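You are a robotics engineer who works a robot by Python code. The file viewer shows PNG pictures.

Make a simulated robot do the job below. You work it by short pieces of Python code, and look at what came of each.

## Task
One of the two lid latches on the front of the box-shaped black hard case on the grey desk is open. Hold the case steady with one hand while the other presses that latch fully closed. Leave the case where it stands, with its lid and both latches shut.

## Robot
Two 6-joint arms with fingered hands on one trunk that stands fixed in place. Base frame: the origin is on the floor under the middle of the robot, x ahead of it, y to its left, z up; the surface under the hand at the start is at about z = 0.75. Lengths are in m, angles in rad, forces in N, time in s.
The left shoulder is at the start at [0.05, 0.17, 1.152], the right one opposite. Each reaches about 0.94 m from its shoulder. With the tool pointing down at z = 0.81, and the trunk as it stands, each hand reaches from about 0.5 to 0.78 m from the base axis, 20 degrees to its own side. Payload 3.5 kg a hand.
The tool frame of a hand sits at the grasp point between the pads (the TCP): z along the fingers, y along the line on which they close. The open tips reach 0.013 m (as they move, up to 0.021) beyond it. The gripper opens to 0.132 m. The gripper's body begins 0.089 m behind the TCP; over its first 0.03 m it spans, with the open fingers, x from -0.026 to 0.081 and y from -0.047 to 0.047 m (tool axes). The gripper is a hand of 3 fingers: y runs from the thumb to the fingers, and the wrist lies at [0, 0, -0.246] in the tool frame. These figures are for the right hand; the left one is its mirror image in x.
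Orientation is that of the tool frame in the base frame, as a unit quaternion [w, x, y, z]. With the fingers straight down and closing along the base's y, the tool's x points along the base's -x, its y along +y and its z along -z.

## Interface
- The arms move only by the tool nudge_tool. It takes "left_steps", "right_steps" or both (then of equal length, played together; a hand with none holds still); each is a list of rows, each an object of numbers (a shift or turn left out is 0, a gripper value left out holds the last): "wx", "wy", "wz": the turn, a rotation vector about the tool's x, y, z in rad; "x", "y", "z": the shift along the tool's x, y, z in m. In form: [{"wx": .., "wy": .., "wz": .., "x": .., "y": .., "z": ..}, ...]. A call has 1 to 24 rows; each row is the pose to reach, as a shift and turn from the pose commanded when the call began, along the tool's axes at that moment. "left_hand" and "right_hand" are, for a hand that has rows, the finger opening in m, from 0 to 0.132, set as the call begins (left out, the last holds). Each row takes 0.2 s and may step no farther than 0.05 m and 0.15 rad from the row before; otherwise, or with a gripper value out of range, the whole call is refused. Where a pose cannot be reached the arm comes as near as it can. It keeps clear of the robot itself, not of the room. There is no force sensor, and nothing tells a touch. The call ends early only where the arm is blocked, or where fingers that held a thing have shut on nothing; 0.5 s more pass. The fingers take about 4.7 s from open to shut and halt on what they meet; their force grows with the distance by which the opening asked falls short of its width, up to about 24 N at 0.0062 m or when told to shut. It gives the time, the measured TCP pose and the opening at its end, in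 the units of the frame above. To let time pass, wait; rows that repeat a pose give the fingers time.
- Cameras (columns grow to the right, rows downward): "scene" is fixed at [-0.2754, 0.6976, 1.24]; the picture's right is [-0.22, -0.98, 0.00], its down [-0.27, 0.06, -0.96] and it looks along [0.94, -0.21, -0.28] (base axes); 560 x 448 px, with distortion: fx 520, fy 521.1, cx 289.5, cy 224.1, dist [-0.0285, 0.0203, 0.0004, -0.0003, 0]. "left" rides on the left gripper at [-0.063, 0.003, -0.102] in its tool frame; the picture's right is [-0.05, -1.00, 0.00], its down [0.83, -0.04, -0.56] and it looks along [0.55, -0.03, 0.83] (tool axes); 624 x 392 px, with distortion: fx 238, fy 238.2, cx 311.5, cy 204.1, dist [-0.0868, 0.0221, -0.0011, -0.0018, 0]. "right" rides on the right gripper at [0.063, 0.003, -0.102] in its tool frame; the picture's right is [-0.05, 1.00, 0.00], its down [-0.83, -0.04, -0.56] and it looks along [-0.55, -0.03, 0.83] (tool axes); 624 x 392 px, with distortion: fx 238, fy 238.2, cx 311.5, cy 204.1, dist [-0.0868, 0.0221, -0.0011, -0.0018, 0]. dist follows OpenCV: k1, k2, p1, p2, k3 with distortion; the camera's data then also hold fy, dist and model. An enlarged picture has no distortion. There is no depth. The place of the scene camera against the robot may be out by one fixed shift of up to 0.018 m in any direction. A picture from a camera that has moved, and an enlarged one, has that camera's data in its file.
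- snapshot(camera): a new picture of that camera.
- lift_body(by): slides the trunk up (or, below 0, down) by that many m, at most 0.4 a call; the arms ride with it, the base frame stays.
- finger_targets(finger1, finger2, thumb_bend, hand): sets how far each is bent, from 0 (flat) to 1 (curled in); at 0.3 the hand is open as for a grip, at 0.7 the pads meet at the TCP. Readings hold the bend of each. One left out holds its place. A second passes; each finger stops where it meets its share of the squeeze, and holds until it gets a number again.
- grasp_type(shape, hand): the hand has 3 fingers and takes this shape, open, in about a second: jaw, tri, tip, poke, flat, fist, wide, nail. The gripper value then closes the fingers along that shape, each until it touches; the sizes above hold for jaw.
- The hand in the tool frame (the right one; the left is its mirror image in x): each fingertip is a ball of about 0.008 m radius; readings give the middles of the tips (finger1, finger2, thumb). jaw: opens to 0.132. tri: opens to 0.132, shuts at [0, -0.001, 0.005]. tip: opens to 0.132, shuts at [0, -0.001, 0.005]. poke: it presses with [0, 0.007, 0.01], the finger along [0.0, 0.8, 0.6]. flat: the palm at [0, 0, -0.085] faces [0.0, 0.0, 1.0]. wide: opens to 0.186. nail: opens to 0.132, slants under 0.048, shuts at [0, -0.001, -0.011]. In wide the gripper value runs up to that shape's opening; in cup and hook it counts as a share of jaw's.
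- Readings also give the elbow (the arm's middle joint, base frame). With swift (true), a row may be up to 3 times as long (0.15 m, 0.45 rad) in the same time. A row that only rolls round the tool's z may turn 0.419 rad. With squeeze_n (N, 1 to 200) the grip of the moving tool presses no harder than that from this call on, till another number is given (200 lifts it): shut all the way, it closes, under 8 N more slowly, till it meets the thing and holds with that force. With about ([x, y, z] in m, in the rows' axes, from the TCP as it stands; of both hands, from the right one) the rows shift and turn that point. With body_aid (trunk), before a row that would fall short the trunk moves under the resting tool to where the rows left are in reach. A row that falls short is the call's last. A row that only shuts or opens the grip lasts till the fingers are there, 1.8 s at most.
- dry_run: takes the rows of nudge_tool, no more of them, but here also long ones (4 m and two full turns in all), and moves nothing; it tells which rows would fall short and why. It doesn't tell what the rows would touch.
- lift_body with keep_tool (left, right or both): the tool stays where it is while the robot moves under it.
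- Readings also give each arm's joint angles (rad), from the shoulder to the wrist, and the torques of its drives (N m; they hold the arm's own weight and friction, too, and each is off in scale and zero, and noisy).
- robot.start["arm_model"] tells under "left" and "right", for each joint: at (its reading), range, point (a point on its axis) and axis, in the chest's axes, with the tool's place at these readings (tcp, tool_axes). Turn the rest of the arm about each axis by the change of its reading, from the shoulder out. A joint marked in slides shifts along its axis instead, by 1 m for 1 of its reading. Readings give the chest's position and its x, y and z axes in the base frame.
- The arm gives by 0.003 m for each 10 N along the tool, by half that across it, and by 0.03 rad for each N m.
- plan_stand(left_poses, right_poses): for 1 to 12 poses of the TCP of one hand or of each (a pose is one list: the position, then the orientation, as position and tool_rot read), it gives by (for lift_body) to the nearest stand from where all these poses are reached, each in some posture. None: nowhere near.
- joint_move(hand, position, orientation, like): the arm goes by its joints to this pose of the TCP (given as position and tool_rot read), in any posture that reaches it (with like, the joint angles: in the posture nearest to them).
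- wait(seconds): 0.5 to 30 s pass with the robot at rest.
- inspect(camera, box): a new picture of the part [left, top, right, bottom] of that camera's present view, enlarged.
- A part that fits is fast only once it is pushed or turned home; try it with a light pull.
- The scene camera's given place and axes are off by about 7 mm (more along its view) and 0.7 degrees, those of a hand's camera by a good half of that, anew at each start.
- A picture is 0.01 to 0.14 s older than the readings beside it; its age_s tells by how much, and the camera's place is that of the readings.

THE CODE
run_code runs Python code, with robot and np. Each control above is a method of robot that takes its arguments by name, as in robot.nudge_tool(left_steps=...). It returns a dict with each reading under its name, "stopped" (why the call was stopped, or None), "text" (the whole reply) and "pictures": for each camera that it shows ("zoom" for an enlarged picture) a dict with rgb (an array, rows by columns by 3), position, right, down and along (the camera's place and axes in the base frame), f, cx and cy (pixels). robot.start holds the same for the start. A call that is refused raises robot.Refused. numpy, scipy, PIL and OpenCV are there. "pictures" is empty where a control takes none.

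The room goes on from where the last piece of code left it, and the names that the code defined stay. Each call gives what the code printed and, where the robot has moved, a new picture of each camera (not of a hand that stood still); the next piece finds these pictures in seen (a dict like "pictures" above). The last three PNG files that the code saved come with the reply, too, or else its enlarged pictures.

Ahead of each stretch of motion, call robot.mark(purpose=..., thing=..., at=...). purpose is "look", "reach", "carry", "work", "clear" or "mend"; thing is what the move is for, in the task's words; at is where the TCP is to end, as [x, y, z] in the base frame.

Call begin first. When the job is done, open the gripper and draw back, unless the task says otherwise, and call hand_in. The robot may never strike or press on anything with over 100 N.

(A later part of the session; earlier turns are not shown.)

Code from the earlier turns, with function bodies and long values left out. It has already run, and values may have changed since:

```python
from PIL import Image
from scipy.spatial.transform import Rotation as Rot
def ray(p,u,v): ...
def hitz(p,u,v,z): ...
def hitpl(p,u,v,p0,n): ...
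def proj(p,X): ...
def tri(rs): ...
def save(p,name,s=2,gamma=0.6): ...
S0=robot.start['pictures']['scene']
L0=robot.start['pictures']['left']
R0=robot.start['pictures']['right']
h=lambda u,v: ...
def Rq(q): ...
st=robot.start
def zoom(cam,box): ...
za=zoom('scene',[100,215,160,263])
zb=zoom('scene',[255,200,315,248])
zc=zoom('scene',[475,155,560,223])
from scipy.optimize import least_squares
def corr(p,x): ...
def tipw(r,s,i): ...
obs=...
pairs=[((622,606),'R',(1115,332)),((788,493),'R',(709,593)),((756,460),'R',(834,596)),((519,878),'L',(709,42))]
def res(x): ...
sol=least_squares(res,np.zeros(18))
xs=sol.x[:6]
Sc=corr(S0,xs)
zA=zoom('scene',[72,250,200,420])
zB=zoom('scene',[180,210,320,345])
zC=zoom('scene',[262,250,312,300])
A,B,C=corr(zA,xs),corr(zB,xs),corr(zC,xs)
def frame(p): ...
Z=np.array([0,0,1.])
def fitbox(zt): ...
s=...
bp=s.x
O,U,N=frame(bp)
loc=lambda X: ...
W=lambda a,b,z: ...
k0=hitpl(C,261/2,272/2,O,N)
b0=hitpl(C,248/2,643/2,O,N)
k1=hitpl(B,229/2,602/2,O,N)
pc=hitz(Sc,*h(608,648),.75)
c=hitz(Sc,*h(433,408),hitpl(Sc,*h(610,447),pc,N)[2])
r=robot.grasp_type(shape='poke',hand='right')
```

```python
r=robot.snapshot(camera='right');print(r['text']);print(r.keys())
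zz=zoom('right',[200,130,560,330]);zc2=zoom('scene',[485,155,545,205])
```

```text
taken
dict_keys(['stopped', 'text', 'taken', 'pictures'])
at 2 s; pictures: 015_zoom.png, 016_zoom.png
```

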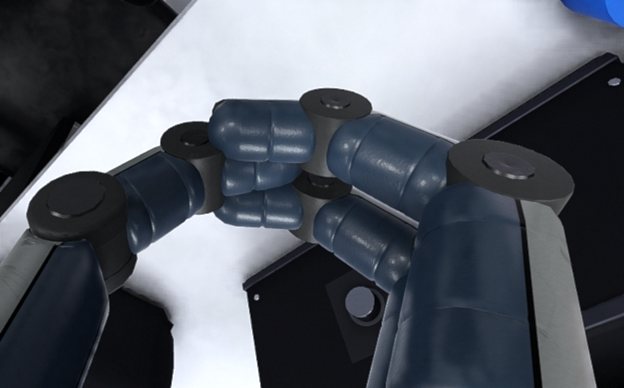

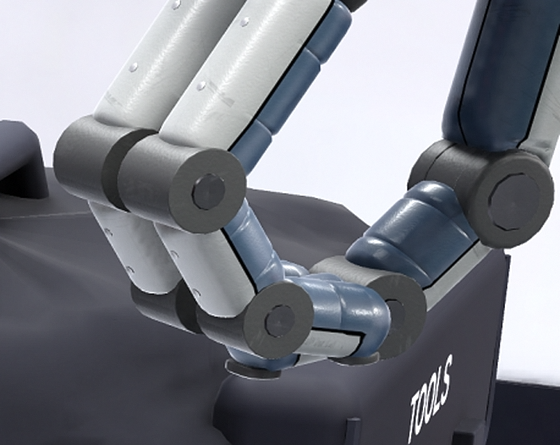

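```python
from scipy.spatial.transform import Slerp
Rdown=np.diag([-1.,1,-1])
cmd={'left':(np.array([.2198,.6825,1.0832]),Rq(st['left_tool_rot'])),'right':(np.array([.5665,.0835,1.0095]),Rq(st['right_tool_rot']))}
def rows(side,poses):
    p0,R0_=cmd[side];out=[]
    for p,R in poses:
        d=R0_.T@(p-p0);w=Rot.from_matrix(R0_.T@R).as_rotvec()
        out.append(dict(x=float(d[0]),y=float(d[1]),z=float(d[2]),wx=float(w[0]),wy=float(w[1]),wz=float(w[2])))
    return out
def path(side,p1,R1,n,via=None,ease=True):
    p0,Ra=cmd[side];sl=Slerp([0,1],Rot.from_matrix([Ra,R1]));out=[]
    for i in range(1,n+1):
        t=i/n
        if ease:t=.5*t+.5*(3*t*t-2*t**3)
        p=p0+(p1-p0)*t if via is None else (1-t)**2*p0+2*t*(1-t)*via+t*t*p1
        out.append((p,sl(min(t,1)).as_matrix()))
    return out
def go(left=None,right=None,dry=False,**kw):
    a={}
    if left:a['left_steps']=rows('left',left)
    if right:a['right_steps']=rows('right',right)
    if dry:
        r=robot.dry_run(**a);print(r['text']);return r
    r=robot.nudge_tool(**a,**kw)
    if left:cmd['left']=left[-1]
    if right:cmd['right']=right[-1]
    rep(r);return r
def rep(r):
    print('t',r['time'],'stopped',r['stopped'],'chest',r['chest position'])
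    for s in('left','right'):
        p=np.array(r[s+'_position'])
        print(s,'loc',loc(p),'err(u,n,z)',loc(p)-loc(cmd[s][0]),'rot err',Rot.from_matrix(cmd[s][1].T@Rq(r[s+'_tool_rot'])).as_rotvec())
        print('   q',r[s+'_joint angles'],'tau',r[s+'_joint torques']);print('   tips',r[s+'_fingertips'],r[s+'_bend'])
yawc=np.arctan2(-N[1],-N[0])
RL=Rot.from_euler('z',yawc).as_matrix()@Rdown
def Rr(pitch,yaw): return Rot.from_euler('z',yaw).as_matrix()@Rot.from_euler('y',-(np.pi/2-pitch)).as_matrix()@Rdown
RR=Rr(np.radians(30),yawc+np.radians(3));print(RR)
AM=st['arm_model']
def fk(side,q):
    m=AM[side];T=np.eye(4);js=[]
    for i in range(7):
        a=np.array(m['axis'][i]);p=np.array(m['point'][i]);d=q[i]-m['at'][i];M=np.eye(4)
        js.append((T[:3,:3]@p+T[:3,3],T[:3,:3]@a))
        if m['slides'][i]:M[:3,3]=a*d
        else:
            R=Rot.from_rotvec(a*d).as_matrix();M[:3,:3]=R;M[:3,3]=p-R@p
        T=T@M
    return T[:3,:3]@m['tcp']+T[:3,3]+np.array(st['chest position']),T[:3,:3]@np.array(m['tool_axes']).T,js
def ik(side,p,R,q0):
    def f(q):
        a,b,_=fk(side,q);return np.r_[a-p,.3*Rot.from_matrix(b.T@R).as_rotvec(),q[2]]
    return least_squares(f,q0).x
f2=np.array([-.012,.042,.013])
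pl=path('left',W(.08,.02,1.02),RL,14)
pr=path('right',W(.255,.13,.875)-RR@f2,RR,14)
for s,P in(('left',pl+[(W(.16,-.07,.95),RL)]),('right',pr+[(W(.25,.043,.85)-RR@f2,RR),(W(.25,.01,.904)-RR@f2,RR)])):
    q=np.array(AM[s]['at'])
    for p,R in P:
        q=ik(s,p,R,q);print(s,loc(p),loc(p-R[:,2]*.246),q)
go(pl,pr,dry=True)
```

```text
[[-0.3336 -0.7449  0.5778]
 [-0.3725  0.6672  0.6451]
 [-0.866   0.     -0.5   ]]
left [-0.0951  0.161   1.0805] [-0.0957  0.1603  1.3265] [ 1.2338  1.8798 -0.      0.1497  0.002  -1.8842  0.3696]
left [-0.0848  0.1527  1.0769] [-0.0854  0.1521  1.3229] [ 1.2103  1.8723 -0.      0.1517  0.0021 -1.8763  0.4374]
left [-0.0725  0.1428  1.0727] [-0.0731  0.1423  1.3187] [ 1.1826  1.8631 -0.      0.1544  0.0022 -1.8668  0.5182]
left [-0.0587  0.1317  1.0679] [-0.0592  0.1312  1.3139] [ 1.1517  1.8526  0.      0.158   0.0022 -1.856   0.6089]
left [-0.0436  0.1195  1.0627] [-0.0441  0.1191  1.3087] [ 1.1189  1.8411  0.      0.1625  0.0023 -1.8441  0.7067]
left [-0.0277  0.1068  1.0572] [-0.0282  0.1064  1.3032] [ 1.0851  1.8288  0.      0.168   0.0022 -1.8314  0.809 ]
left [-0.0115  0.0937  1.0516] [-0.0119  0.0934  1.2976] [ 1.0514  1.8163  0.      0.1744  0.0021 -1.8185  0.9129]
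left [0.0048 0.0806 1.046 ] [0.0045 0.0803 1.292 ] [ 1.0186  1.8037 -0.      0.1814  0.002  -1.8055  1.0159]
left [0.0207 0.0678 1.0405] [0.0204 0.0676 1.2865] [ 0.9876  1.7915 -0.      0.189   0.0018 -1.793   1.1154]
left [0.0357 0.0557 1.0353] [0.0355 0.0555 1.2813] [ 0.959   1.7801  0.      0.1968  0.0016 -1.7813  1.209 ]
left [0.0496 0.0445 1.0305] [0.0495 0.0444 1.2765] [ 0.9335  1.7697  0.      0.2044  0.0014 -1.7706  1.2943]
left [0.0619 0.0346 1.0263] [0.0618 0.0346 1.2723] [ 0.9115  1.7606 -0.      0.2115  0.0012 -1.7613  1.3692]
left [0.0721 0.0263 1.0227] [0.0721 0.0263 1.2687] [ 0.8936  1.753   0.      0.2178  0.001  -1.7537  1.4315]
left [0.08 0.02 1.02] [0.08  0.02  1.266] [ 0.8801  1.7473  0.      0.2227  0.0008 -1.7479  1.4789]
left [ 0.16 -0.07  0.95] [ 0.16  -0.07   1.196] [ 0.7576  1.6303 -0.      0.3016  0.0009 -1.6307  1.6013]
right [0.5538 0.3388 1.0035] [0.5492 0.3495 1.2493] [-0.4817  1.7393  0.      0.156  -0.0056 -1.6925 -1.1206]
right [0.5388 0.3274 0.9958] [0.5296 0.3522 1.2404] [-0.5135  1.7262 -0.      0.1465 -0.0093 -1.6193 -1.1318]
right [0.5209 0.3139 0.9865] [0.5071 0.3556 1.2285] [-0.5512  1.7076  0.      0.1358 -0.0153 -1.529  -1.1452]
right [0.5006 0.2985 0.976 ] [0.4828 0.3594 1.2137] [-0.5932  1.6829  0.      0.1251 -0.0241 -1.4234 -1.1606]
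right [0.4786 0.2818 0.9646] [0.4578 0.3633 1.1958] [-0.6377  1.6513  0.      0.1152 -0.0358 -1.3046 -1.1775]
right [0.4554 0.2643 0.9526] [0.4331 0.3669 1.1751] [-0.683   1.613  -0.      0.1072 -0.0509 -1.175  -1.1952]
right [0.4316 0.2463 0.9403] [0.4096 0.3698 1.1519] [-0.7273  1.569   0.      0.1019 -0.0691 -1.0382 -1.2132]
right [0.4078 0.2283 0.928 ] [0.3878 0.3716 1.127 ] [-0.7689  1.521  -0.      0.0999 -0.0905 -0.8981 -1.2308]
right [0.3846 0.2107 0.916 ] [0.3683 0.3719 1.1011] [-0.8064  1.4713  0.      0.1014 -0.115  -0.7596 -1.2471]
right [0.3626 0.194  0.9046] [0.3512 0.3708 1.0753] [-0.8391  1.4227  0.      0.1062 -0.1423 -0.6274 -1.2611]
right [0.3423 0.1787 0.8941] [0.3368 0.3684 1.0506] [-0.8663  1.3778  0.      0.1137 -0.1724 -0.5063 -1.2715]
right [0.3244 0.1651 0.8848] [0.325  0.365  1.0281] [-0.8881  1.3387 -0.      0.1227 -0.2049 -0.4002 -1.2767]
right [0.3093 0.1537 0.8771] [0.3157 0.3613 1.009 ] [-0.9047  1.3069 -0.      0.132  -0.2395 -0.3128 -1.2753]
right [0.2978 0.145  0.8711] [0.309  0.3578 0.9941] [-0.9163  1.2832 -0.      0.1402 -0.2742 -0.2468 -1.267 ]
right [0.2928 0.058  0.8461] [0.304  0.2708 0.9691] [-0.9064  1.2842 -0.      0.2306 -0.2393 -0.2453 -1.3058]
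right [0.2928 0.025  0.9001] [0.304  0.2378 1.0231] [-0.9005  1.3755 -0.      0.2496 -0.1609 -0.3337 -1.389 ]
every row is in reach
left fingertips at the last pose, as now bent (base frame): [[0.41, 0.719, 1.016], [0.393, 0.702, 1.016], [0.507, 0.605, 1.017]]
right fingertips at the last pose, as now bent (base frame): [[0.493, 0.409, 0.87], [0.501, 0.418, 0.891], [0.492, 0.422, 0.879]]
at 2 s; pictures: scene
```

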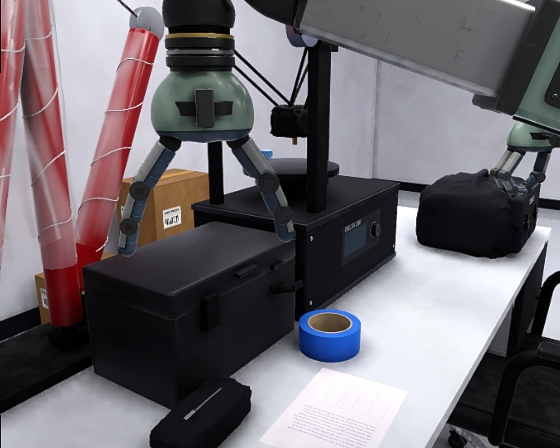

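```python
def RLt(t,roll=0): return Rot.from_euler('z',yawc).as_matrix()@Rot.from_euler('x',roll).as_matrix()@Rot.from_euler('y',-t).as_matrix()@Rdown
RL=RLt(np.radians(4),0.012)
print([ (RL@t)[2] for t in st['left_fingertips']])
pl=path('left',W(.10,.01,1.01),RL,14,via=W(0,.09,1.065))
pr=path('right',W(.252,.115,.865)-RR@f2,RR,14)
robot.mark(purpose='reach',thing='black hard case (left hand to its lid, right hand to the open latch)',at=[float(v) for v in pr[-1][0]])
r1=go(pl,pr)
```

```text
[np.float64(-0.0035547375511568186), np.float64(-0.005051399344575333), np.float64(-0.004339078015026441)]
t 6.0 stopped None chest [0.0002, 0.0017, 1.1523]
left loc [0.1001 0.0097 1.0111] err(u,n,z) [ 0.0001 -0.0003  0.0011] rot err [-0.0027  0.0009 -0.0015]
   q [0.843, 1.738, 0.0, 0.213, -0.01, -1.667, 1.517] tau [0.28, 13.01, 0.15, 4.46, 0.08, 0.04, 0.03]
   tips [[-0.0121, 0.074, 0.0053], [0.0122, 0.0739, 0.0051], [0.0007, -0.0749, 0.0034]] [0.3, 0.3, 0.3]
right loc [0.2951 0.1318 0.8633] err(u,n,z) [0.0002 0.0018 0.0022] rot err [-0.0051 -0.0004 -0.0043]
   q [-0.915, 1.279, 0.0, 0.155, -0.258, -0.239, -1.285] tau [0.21, 11.65, -0.87, -4.47, -0.05, 0.45, 0.01]
   tips [[0.0121, 0.0191, -0.0222], [-0.0122, 0.0192, -0.0224], [0.0, 0.0269, -0.0207]] [0.72, 0.72, 1.0]
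at 6 s; pictures: scene, right, left
```

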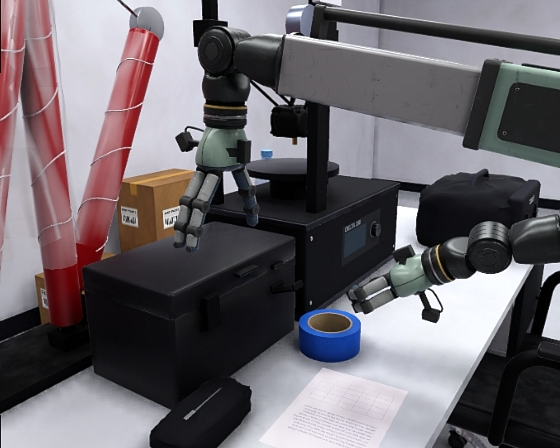

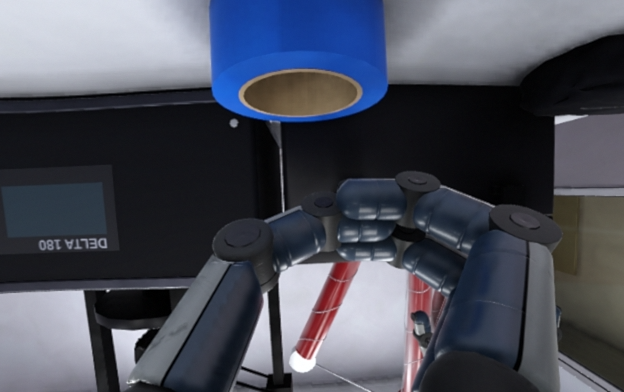

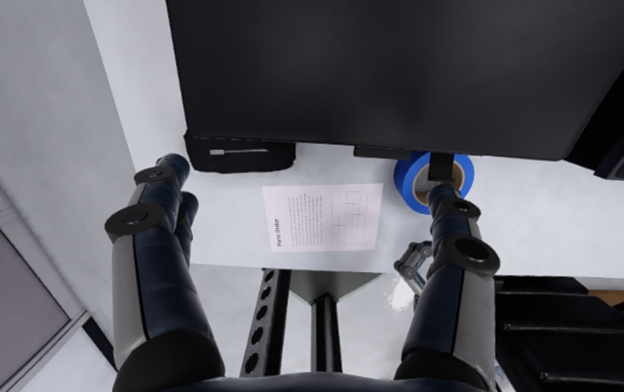

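```python
P1=dict(seen)
l1=zoom('left',[395,130,495,195]);l2=zoom('left',[160,100,280,175]);l3=zoom('left',[520,110,624,180])
from PIL import ImageDraw
def overlay(p,name,s=2,g=.6,extra=[]):
    a=(255*(p['rgb']/255.)**g).astype(np.uint8);im=Image.fromarray(a).resize((int(a.shape[1]*s),int(a.shape[0]*s)),Image.BICUBIC);d=ImageDraw.Draw(im)
    L,D,H,Hs=bp[3:7]
    segs=[((0,0,H),(L,0,H)),((0,0,H),(0,-D,H)),((L,0,H),(L,-D,H)),((0,0,.75),(L,0,.75)),((0,0,.75),(0,0,H)),((L,0,.75),(L,0,H)),((.238,.0502,.8713),(.2667,.0502,.8713)),((.238,.0462,.8826),(.2667,.0462,.8826))]+extra
    for a_,b_ in segs:
        pts=[W(*(np.array(a_)*(1-t)+np.array(b_)*t)) for t in np.linspace(0,1,30)]
        pts=[tuple((proj(p,X)+.5)*s) for X in pts if (X-p['position'])@p['along']>.02]
        if len(pts)>1:d.line(pts,fill=(255,0,0))
    im.save(name)
overlay(l1,'a.png');overlay(P1['left'],'b.png');overlay(P1['right'],'c.png',g=.5)
```

```text
at 6 s; pictures: a.png, b.png, c.png
```

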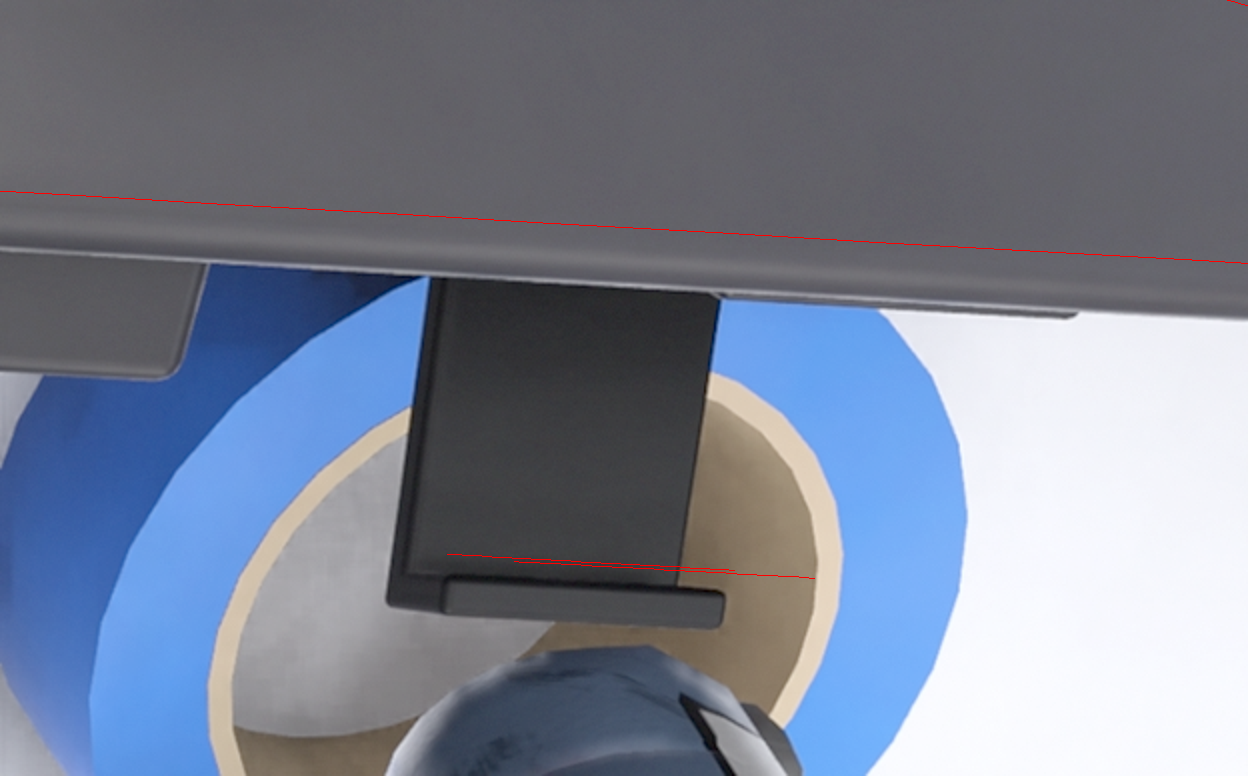

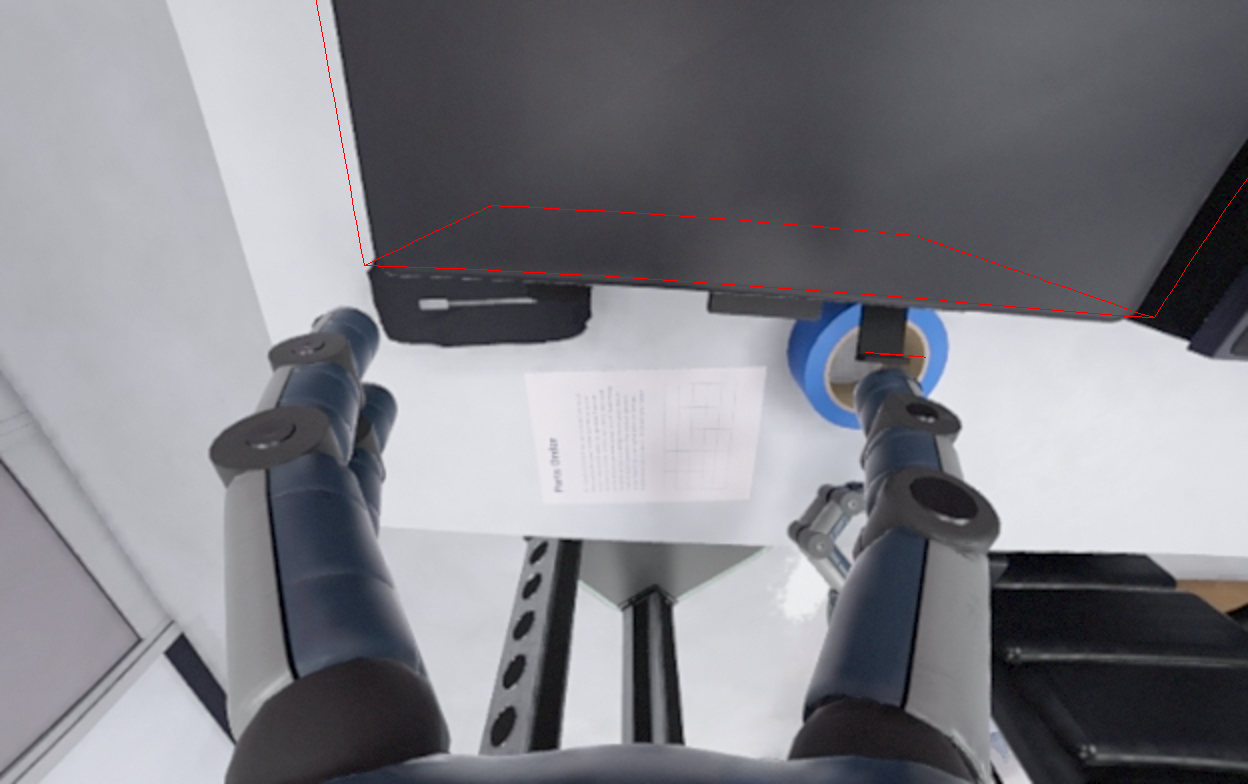

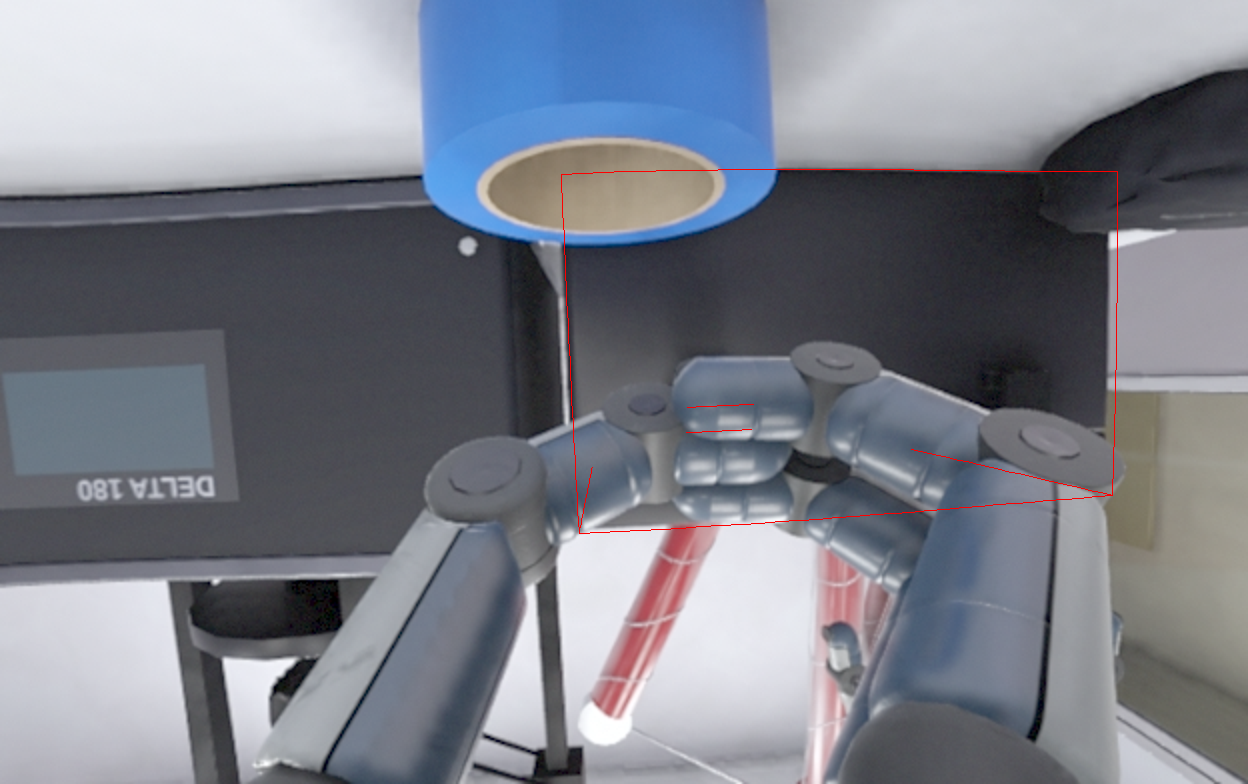

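```python
s1=zoom('scene',[165,185,270,258])
save(l2,'a.png',2,.5);save(l3,'b.png',2,.5);save(s1,'c.png',2,.7)
for i in range(3):print(proj(corr(s1,xs),tipw(r1,'left',i))*2)
```

```text
[162.6137 669.3566]
[303.433  713.6577]
[937.8736 430.7516]
at 6 s; pictures: a.png, b.png, c.png
```

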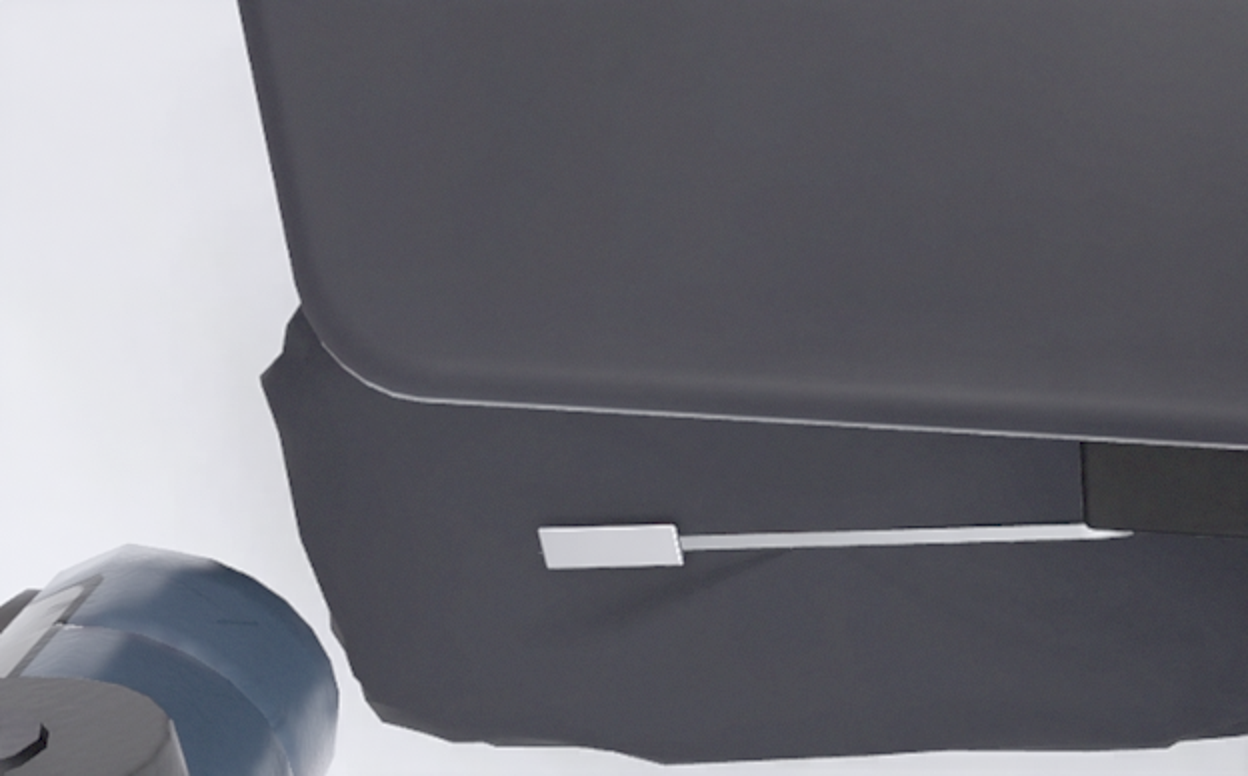

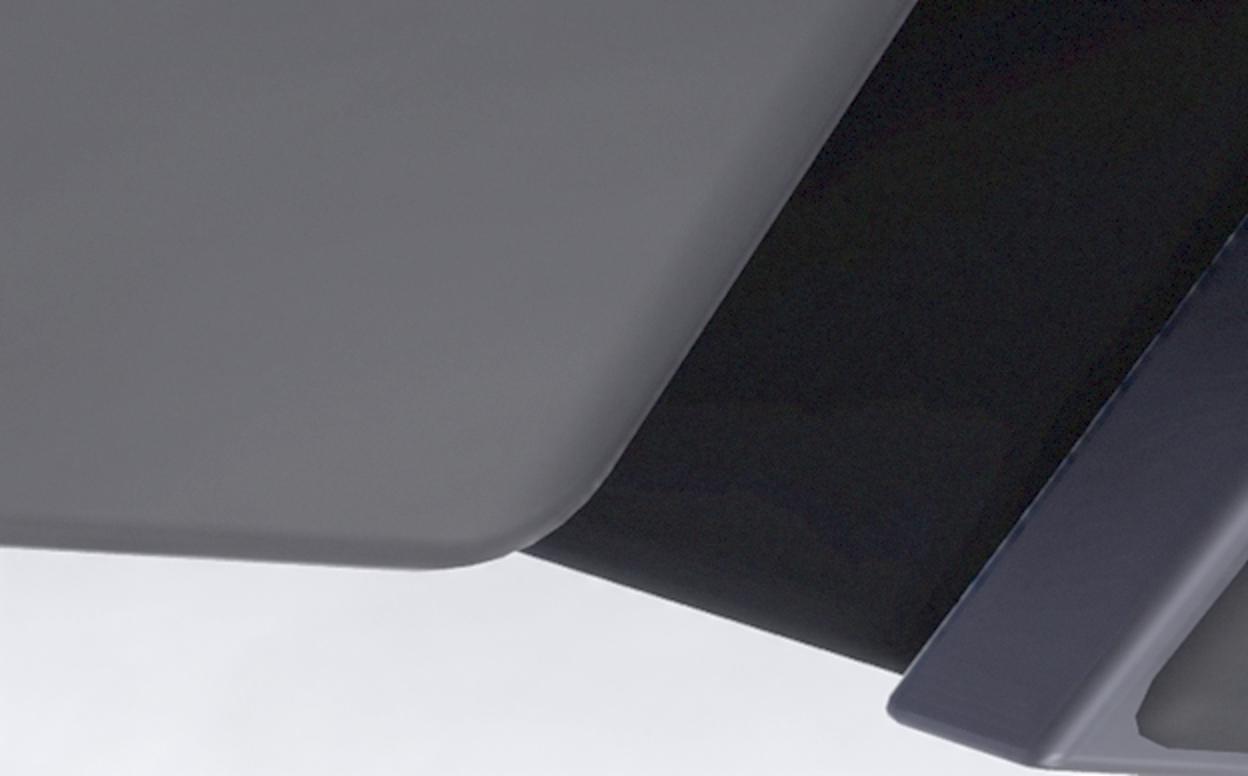

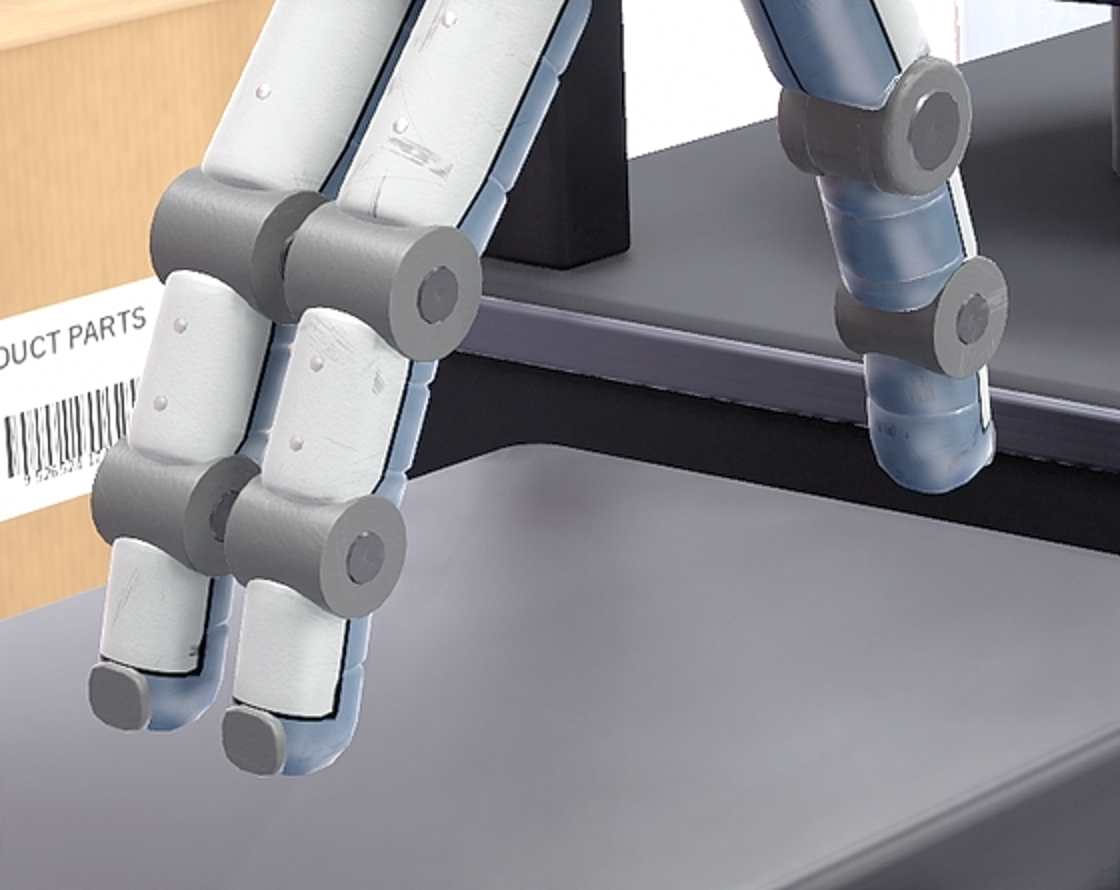

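```python
r2=zoom('right',[215,70,455,290]);l4=zoom('left',[130,140,230,220]);l5=zoom('left',[410,170,490,220])
save(r2,'a.png',2,.6);save(l4,'b.png',2,.6);save(l5,'c.png',2,.6)
for i in range(3):print(proj(l4,tipw(r1,'left',i))*2,proj(l5,tipw(r1,'left',i))*2)
```

```text
[496.5033 204.4624] [-3552.2332  -117.2111]
[619.3103 596.6533] [-3363.984    483.9728]
[3214.2853  558.6646] [613.8162 425.7403]
at 6 s; pictures: a.png, b.png, c.png
```

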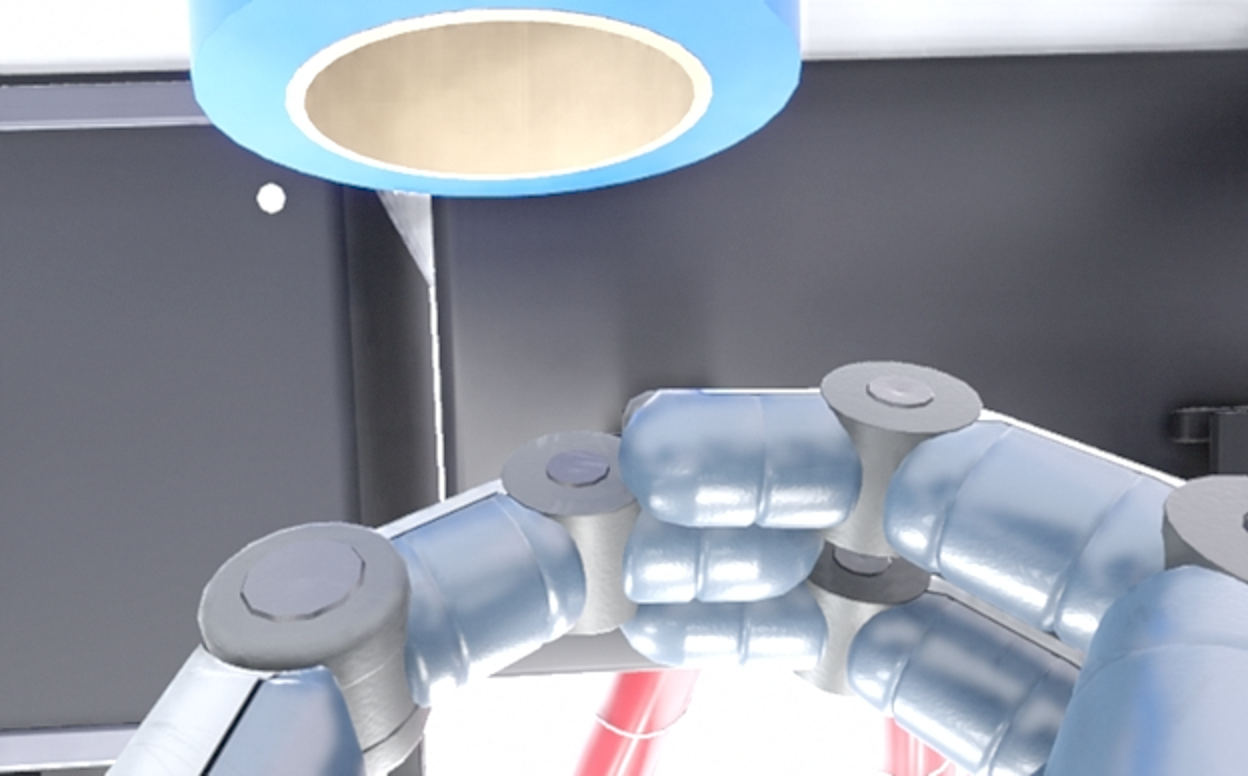

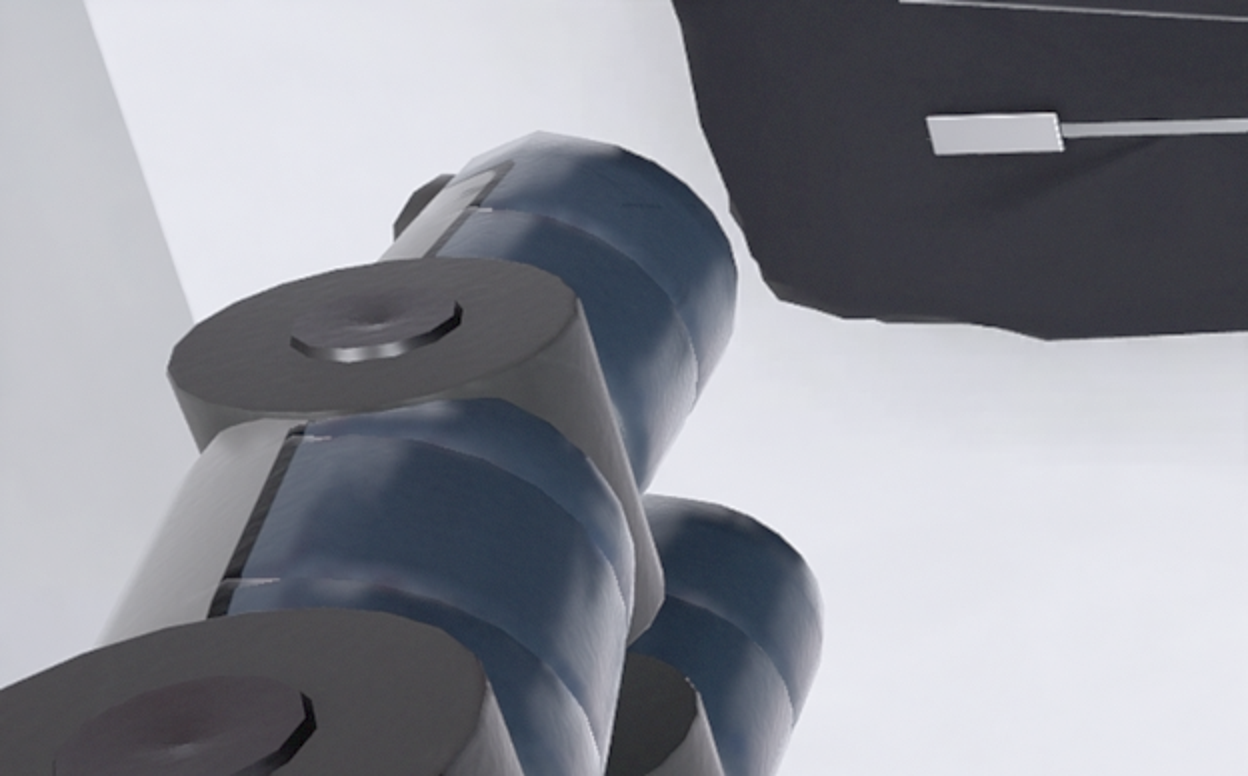

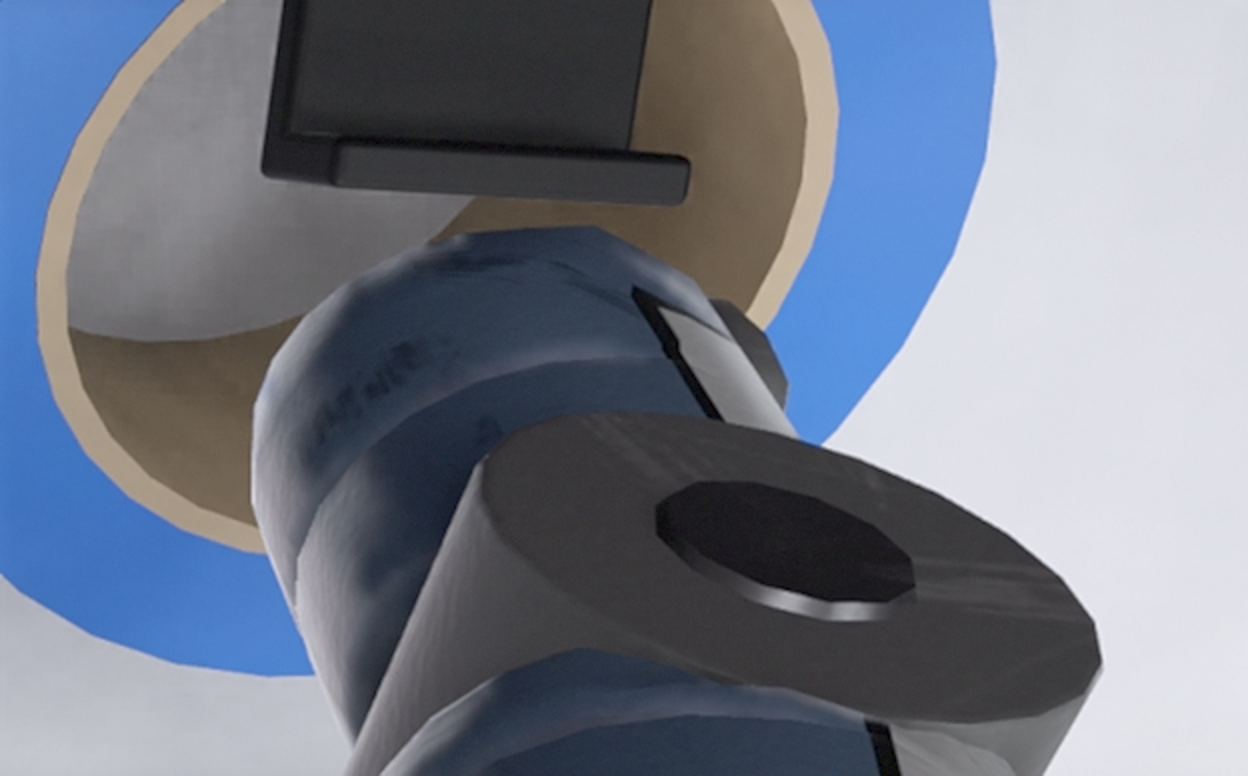

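```python
def corrT(p,x,Rt): return corr(p,np.r_[Rt@x[:3],Rt@x[3:]])
RtL0,RtR0,RtL1,RtR1=Rq(st['left_tool_rot']),Rq(st['right_tool_rot']),Rq(r1['left_tool_rot']),Rq(r1['right_tool_rot'])
def res2(x,verbose=False):
    xs_,xr,xl=x[:6],x[6:12],x[12:18];p=x[18:26];O_,u,n=frame(p);L,D,H,Hs,zt=p[3:8]
    P=lambda a,b,z:O_+a*u+b*n+z*Z
    Sx=lambda c:corr(c,xs_);Lx=lambda c:corrT(c,xl,RtL1);Rx=lambda c:corrT(c,xr,RtR1)
    r=[]
    def pt(c,X,uv,sg,s=2):
        o,d=ray(c,(uv[0]+.5)/s-.5,(uv[1]+.5)/s-.5);r.extend(np.cross(X-o,d)/sg)
    def ln(c,X,dirn,uv,sg=.001):
        o,d=ray(c,*h(*uv));m=np.cross(d,dirn);r.append((X-o)@m/np.linalg.norm(m)/sg)
    def tr(name,lst,sg=.001):
        rs=[ray(c,*h(*uv)) for c,uv in lst];X,e=tri(rs)
        for o,d in rs:r.extend(np.cross(X-o,d)/sg)
        if verbose:print(name,np.array([(X-O_)@u,(X-O_)@n,X[2]]),np.round(e,4))
        return X
    for z,X,uv in obs:pt(Sx(z),X,uv,.0012,1.5)
    for i,uv in enumerate([(160,668),(297,712),(931,433)]):pt(Sx(s1),tipw(r1,'left',i),uv,.001)
    for i,(c,uv) in enumerate([(l4,(580,280)),(l4,(688,622)),(l5,(505,465))]):pt(Lx(c),tipw(r1,'left',i),uv,.001)
    pt(Rx(r2),tipw(r1,'right',0),(688,458),.001);pt(Rx(r2),tipw(r1,'right',1),(674,615),.001)
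    pt(Rx(P1['right']),tipw(r1,'left',2),(841,637),.0015)
    e=.0015
    for c,X,uv in [(zA,P(e,-D+e,zt),(341,644)),(zA,P(e,-D+e,Hs),(289,210)),(zA,P(e,-D+e,H-e),(277,88)),(zA,P(e,-e,Hs),(755,368)),(zA,P(e,-e,H-e),(748,233)),(zB,P(L-e,-e,zt),(853,783)),(zB,P(L-e,-e,Hs),(858,310)),(zB,P(L-e,-D+e,H-e),(330,73))]:pt(Sx(c),X,uv,.001)
    for c,uv in[(l2,(430,402)),(l2,(1240,446)),(l1,(10,251)),(l1,(1240,320)),(l3,(400,570))]:ln(Lx(c),P(0,0,H-.003),u,uv)
    for uv in[(238,0),(293,270)]:ln(Lx(l2),P(.0005,0,H-.002),n,uv)
    for uv in[(918,0),(620,462)]:ln(Lx(l3),P(L-e,0,H-.001),n,uv)
    ln(Rx(r2),P(0,0,zt),u,(1000,56));ln(Rx(r2),P(L,-.005,0),Z,(438,350));ln(Rx(r2),P(0,-.002,H-.0005),u,(560,674));ln(Rx(P1['right']),P(.002,-.001,0),Z,(1108,300))
    tr('latch tip near',[(Sx(zC),(702,733)),(Lx(l1),(386,605))]);tr('hook near',[(Sx(zC),(668,615)),(Lx(l1),(444,613))]);tr('hook far',[(Sx(zC),(821,524)),(Lx(l1),(722,627))])
    tr('closed latch',[(Sx(zB),(278,588)),(Lx(l2),(1085,527))])
    tr('screw1',[(Sx(zB),(962,611)),(Rx(r2),(271,198)),(corrT(R0,xr,RtR0),(1115,332))])
    tr('zip',[(Sx(zA),(841,860)),(Lx(l2),(611,546))])
    for nm,a,b in[('paper1',(519,878),(526,375)),('paper2',(646,736),(767,367)),('paper3',(816,783),(750,499))]:
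        X=tr(nm,[(Sx(S0),a),(Lx(P1['left']),b)],.0015);r.append((X[2]-zt)/.002)
    r+=list(x[:3]/.01)+list(x[3:6]/.009)+list(x[6:9]/.004)+list(x[9:12]/.007)+list(x[12:15]/.004)+list(x[15:18]/.007)
    return np.array(r)
s2=least_squares(res2,np.r_[xs,np.zeros(12),bp,.75]);print(s2.x,np.abs(s2.fun).max(),np.sqrt(np.mean(s2.fun**2)));res2(s2.x,True)
print('origin shift',loc(frame(s2.x[18:])[0]))
```

```text
[ 0.0154  0.0079 -0.0102 -0.0044 -0.0031  0.0136 -0.0012  0.002  -0.0001
  0.004  -0.0024 -0.0064 -0.0054  0.0007 -0.0049  0.0044 -0.0005  0.001
  0.4112  0.7274 -0.7845  0.3187  0.1977  0.9408  0.9003  0.7512] 1.5360884289621433 0.39577308193444954
latch tip near [0.2347 0.0513 0.8735] [0.0002 0.0002]
hook near [0.2345 0.0474 0.8848] [0. 0.]
hook far [0.262  0.0474 0.8847] [0.0001 0.0001]
closed latch [0.056  0.014  0.9165] [0.0002 0.0002]
screw1 [0.3644 0.0068 0.7908] [0.0001 0.0006 0.0007]
zip [-0.0357  0.0579  0.7957] [0.0001 0.0001]
paper1 [0.0196 0.1313 0.753 ] [0. 0.]
paper2 [0.2274 0.1129 0.7498] [0.0001 0.0001]
paper3 [0.2404 0.2595 0.7503] [0.0001 0.0001]
origin shift [0.0011 0.0005 0.    ]
at 6 s; pictures: none, as the robot has not moved
```

```python
xs,xr,xl=s2.x[:6],s2.x[6:12],s2.x[12:18];bp=s2.x[18:];O,U,N=frame(bp)
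pl=path('left',W(.155,-.055,.962),RL,6,via=W(.15,-.05,1.0),ease=False)+[(W(.155,-.055,z),RL) for z in(.956,.9525,.950)]
q=np.array(r1['left_joint angles']);print(ik('left',*pl[-1],q))
robot.mark(purpose='reach',thing='lid of the black hard case, to hold it steady',at=[float(v) for v in pl[-1][0]])
r2_=go(pl)
s3=zoom('scene',[160,195,310,305])
```

```text
[ 0.7573  1.6322 -0.      0.2687 -0.0132 -1.5633  1.6008]
t 8.2 stopped None chest [0.0002, 0.0015, 1.1524]
left loc [ 0.1548 -0.0545  0.953 ] err(u,n,z) [-0.0002  0.0005  0.003 ] rot err [ 0.0007 -0.002  -0.0009]
   q [0.757, 1.639, 0.0, 0.269, -0.016, -1.567, 1.602] tau [0.87, 12.19, 0.15, 1.23, 0.09, 0.05, 0.01]
   tips [[-0.0121, 0.074, 0.0053], [0.0122, 0.0739, 0.0051], [0.0007, -0.0749, 0.0034]] [0.3, 0.3, 0.3]
right loc [0.2943 0.1308 0.8635] err(u,n,z) [0.0004 0.0018 0.0024] rot err [-0.0051 -0.0004 -0.0043]
   q [-0.915, 1.279, 0.0, 0.155, -0.258, -0.239, -1.285] tau [0.13, 10.71, -0.86, -4.72, -0.09, 0.51, 0.11]
   tips [[0.0121, 0.0191, -0.0222], [-0.0122, 0.0192, -0.0224], [0.0, 0.0269, -0.0207]] [0.72, 0.72, 1.0]
at 8 s; pictures: scene, left, 029_zoom.png
```

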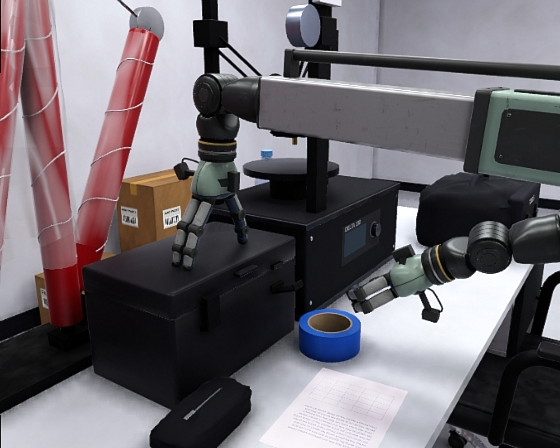

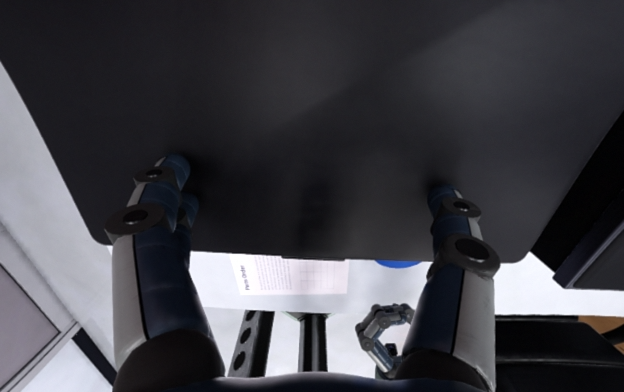

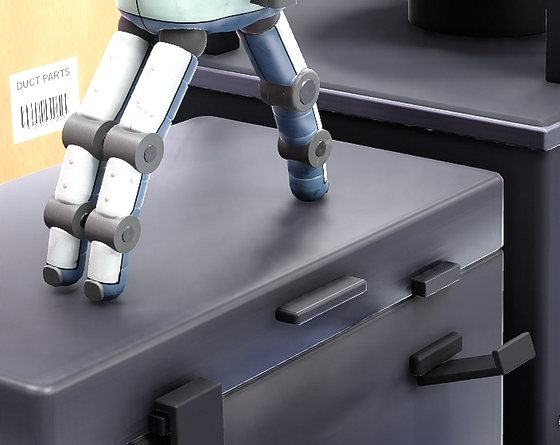

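```python
pl=[(W(.155,-.055,z),RL) for z in(.9475,.9455)]
robot.mark(purpose='work',thing='hold the black hard case steady by its lid',at=[float(v) for v in pl[-1][0]])
r3=go(pl)
robot.mark(purpose='reach',thing='open latch of the black hard case',at=[float(v) for v in W(.2483,.045,.852)-RR@f2])
r4=robot.finger_targets(finger2=.5,hand='right');rep(r4)
s4=zoom('scene',[260,240,450,370])
```

```text
t 9.3 stopped None chest [-0.0004, 0.001, 1.1524]
left loc [ 0.1548 -0.0558  0.9507] err(u,n,z) [-0.0002 -0.0008  0.0052] rot err [ 0.0058 -0.0042 -0.0037]
   q [0.759, 1.637, 0.0, 0.269, -0.01, -1.564, 1.602] tau [0.01, 8.32, 0.12, 1.58, 0.14, -0.06, 0.03]
   tips [[-0.0121, 0.074, 0.0053], [0.0119, 0.0753, 0.0054], [0.0003, -0.076, 0.0036]] [0.3, 0.29, 0.3]
right loc [0.2942 0.1315 0.8637] err(u,n,z) [0.0003 0.0024 0.0026] rot err [-0.0051 -0.0004 -0.0043]
   q [-0.915, 1.278, 0.0, 0.155, -0.258, -0.239, -1.285] tau [-0.31, 10.9, -0.53, -5.13, -0.05, 0.55, 0.1]
   tips [[0.0121, 0.0191, -0.0222], [-0.0122, 0.0192, -0.0224], [0.0, 0.0269, -0.0207]] [0.72, 0.72, 1.0]
t 11.3 stopped None chest [-0.0003, 0.001, 1.1523]
left loc [ 0.1549 -0.0558  0.9507] err(u,n,z) [-0.0001 -0.0008  0.0052] rot err [ 0.0059 -0.0042 -0.0019]
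   q [0.759, 1.637, 0.0, 0.269, -0.01, -1.564, 1.602] tau [-0.17, 8.54, 0.21, 1.39, -0.04, -0.04, 0.05]
   tips [[-0.0121, 0.074, 0.0053], [0.0119, 0.0753, 0.0054], [0.0001, -0.0751, 0.0045]] [0.3, 0.29, 0.3]
right loc [0.2943 0.1313 0.8638] err(u,n,z) [0.0004 0.0022 0.0027] rot err [-0.0051 -0.0004 -0.0043]
   q [-0.915, 1.279, 0.0, 0.155, -0.258, -0.239, -1.285] tau [0.21, 10.42, -0.49, -4.95, -0.06, 0.55, 0.05]
   tips [[0.0117, 0.0146, -0.0175], [-0.012, 0.0145, -0.0118], [0.0, 0.0247, -0.0138]] [0.73, 0.71, 1.0]
at 11 s; pictures: scene, 033_zoom.png
```

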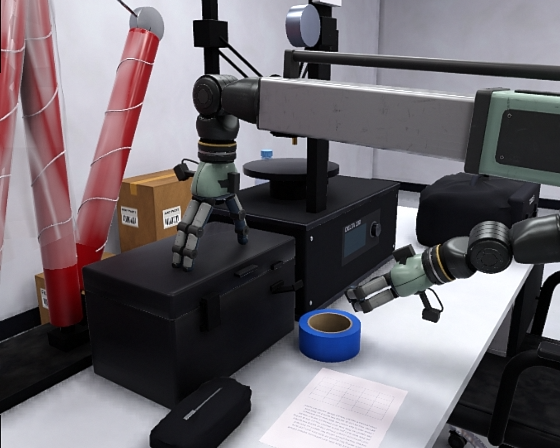

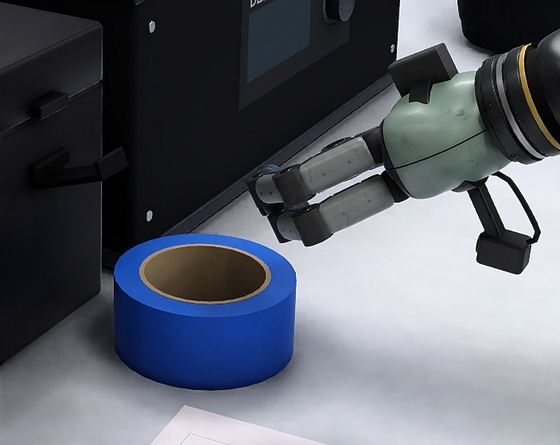

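```python
zz=zoom('right',[200,130,560,330]);zz2=zoom('left',[340,290,440,370]);zz3=zoom('scene',[335,270,400,322])
```

```text
at 11 s; pictures: 035_zoom.png, 036_zoom.png, 037_zoom.png
```

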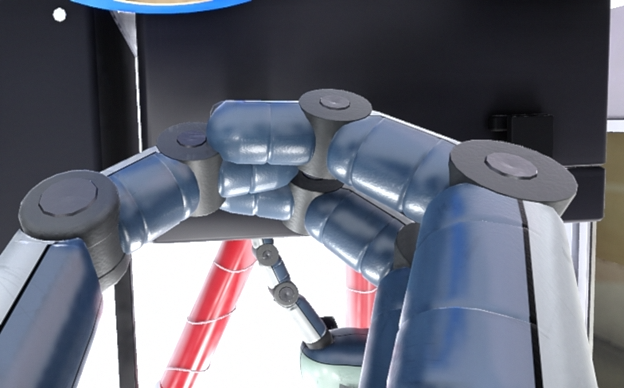

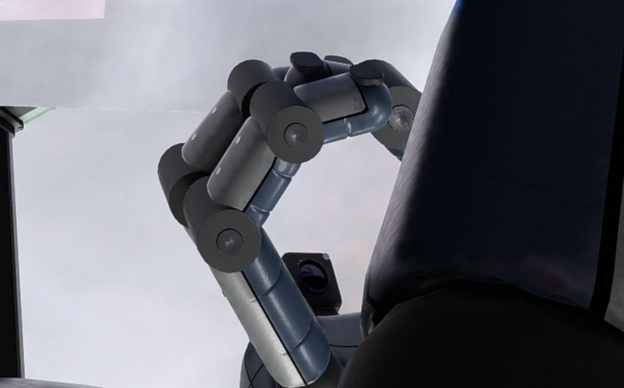

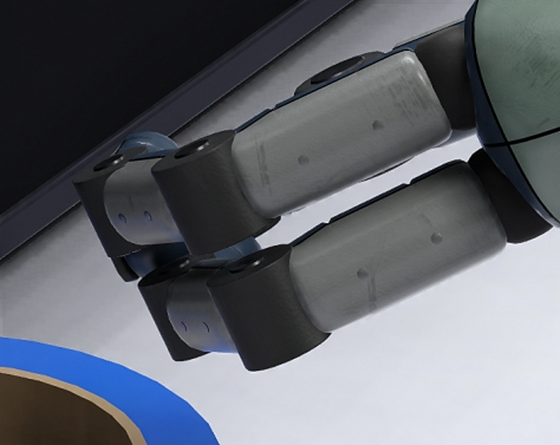

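```python
robot.mark(purpose='mend',thing='right fingers, to press the open latch',at=[float(v) for v in cmd['right'][0]])
r5=robot.finger_targets(finger2=.5,thumb_bend=.6,hand='right');rep(r5)
zz=zoom('right',[200,130,560,330]);zz2=zoom('left',[340,290,440,370])
```

```text
t 12.8 stopped None chest [-0.0004, 0.001, 1.1523]
left loc [ 0.1549 -0.0558  0.9509] err(u,n,z) [-0.0001 -0.0008  0.0054] rot err [ 0.0059 -0.0042 -0.0019]
   q [0.757, 1.637, 0.0, 0.269, -0.01, -1.566, 1.602] tau [-0.07, 8.07, 0.1, 1.17, 0.07, -0.05, 0.05]
   tips [[-0.0121, 0.074, 0.0053], [0.0122, 0.074, 0.0045], [0.0001, -0.0751, 0.0045]] [0.3, 0.3, 0.3]
right loc [0.2937 0.131  0.8629] err(u,n,z) [-0.0002  0.0019  0.0018] rot err [-0.0067 -0.0011 -0.0034]
   q [-0.916, 1.278, 0.0, 0.155, -0.262, -0.239, -1.279] tau [-0.35, 11.16, -0.52, -4.61, -0.07, 0.52, 0.05]
   tips [[0.0116, 0.0125, -0.021], [-0.012, 0.0128, -0.0123], [-0.0003, 0.0211, -0.0186]] [0.75, 0.73, 0.96]
at 13 s; pictures: scene, 039_zoom.png, 040_zoom.png
```

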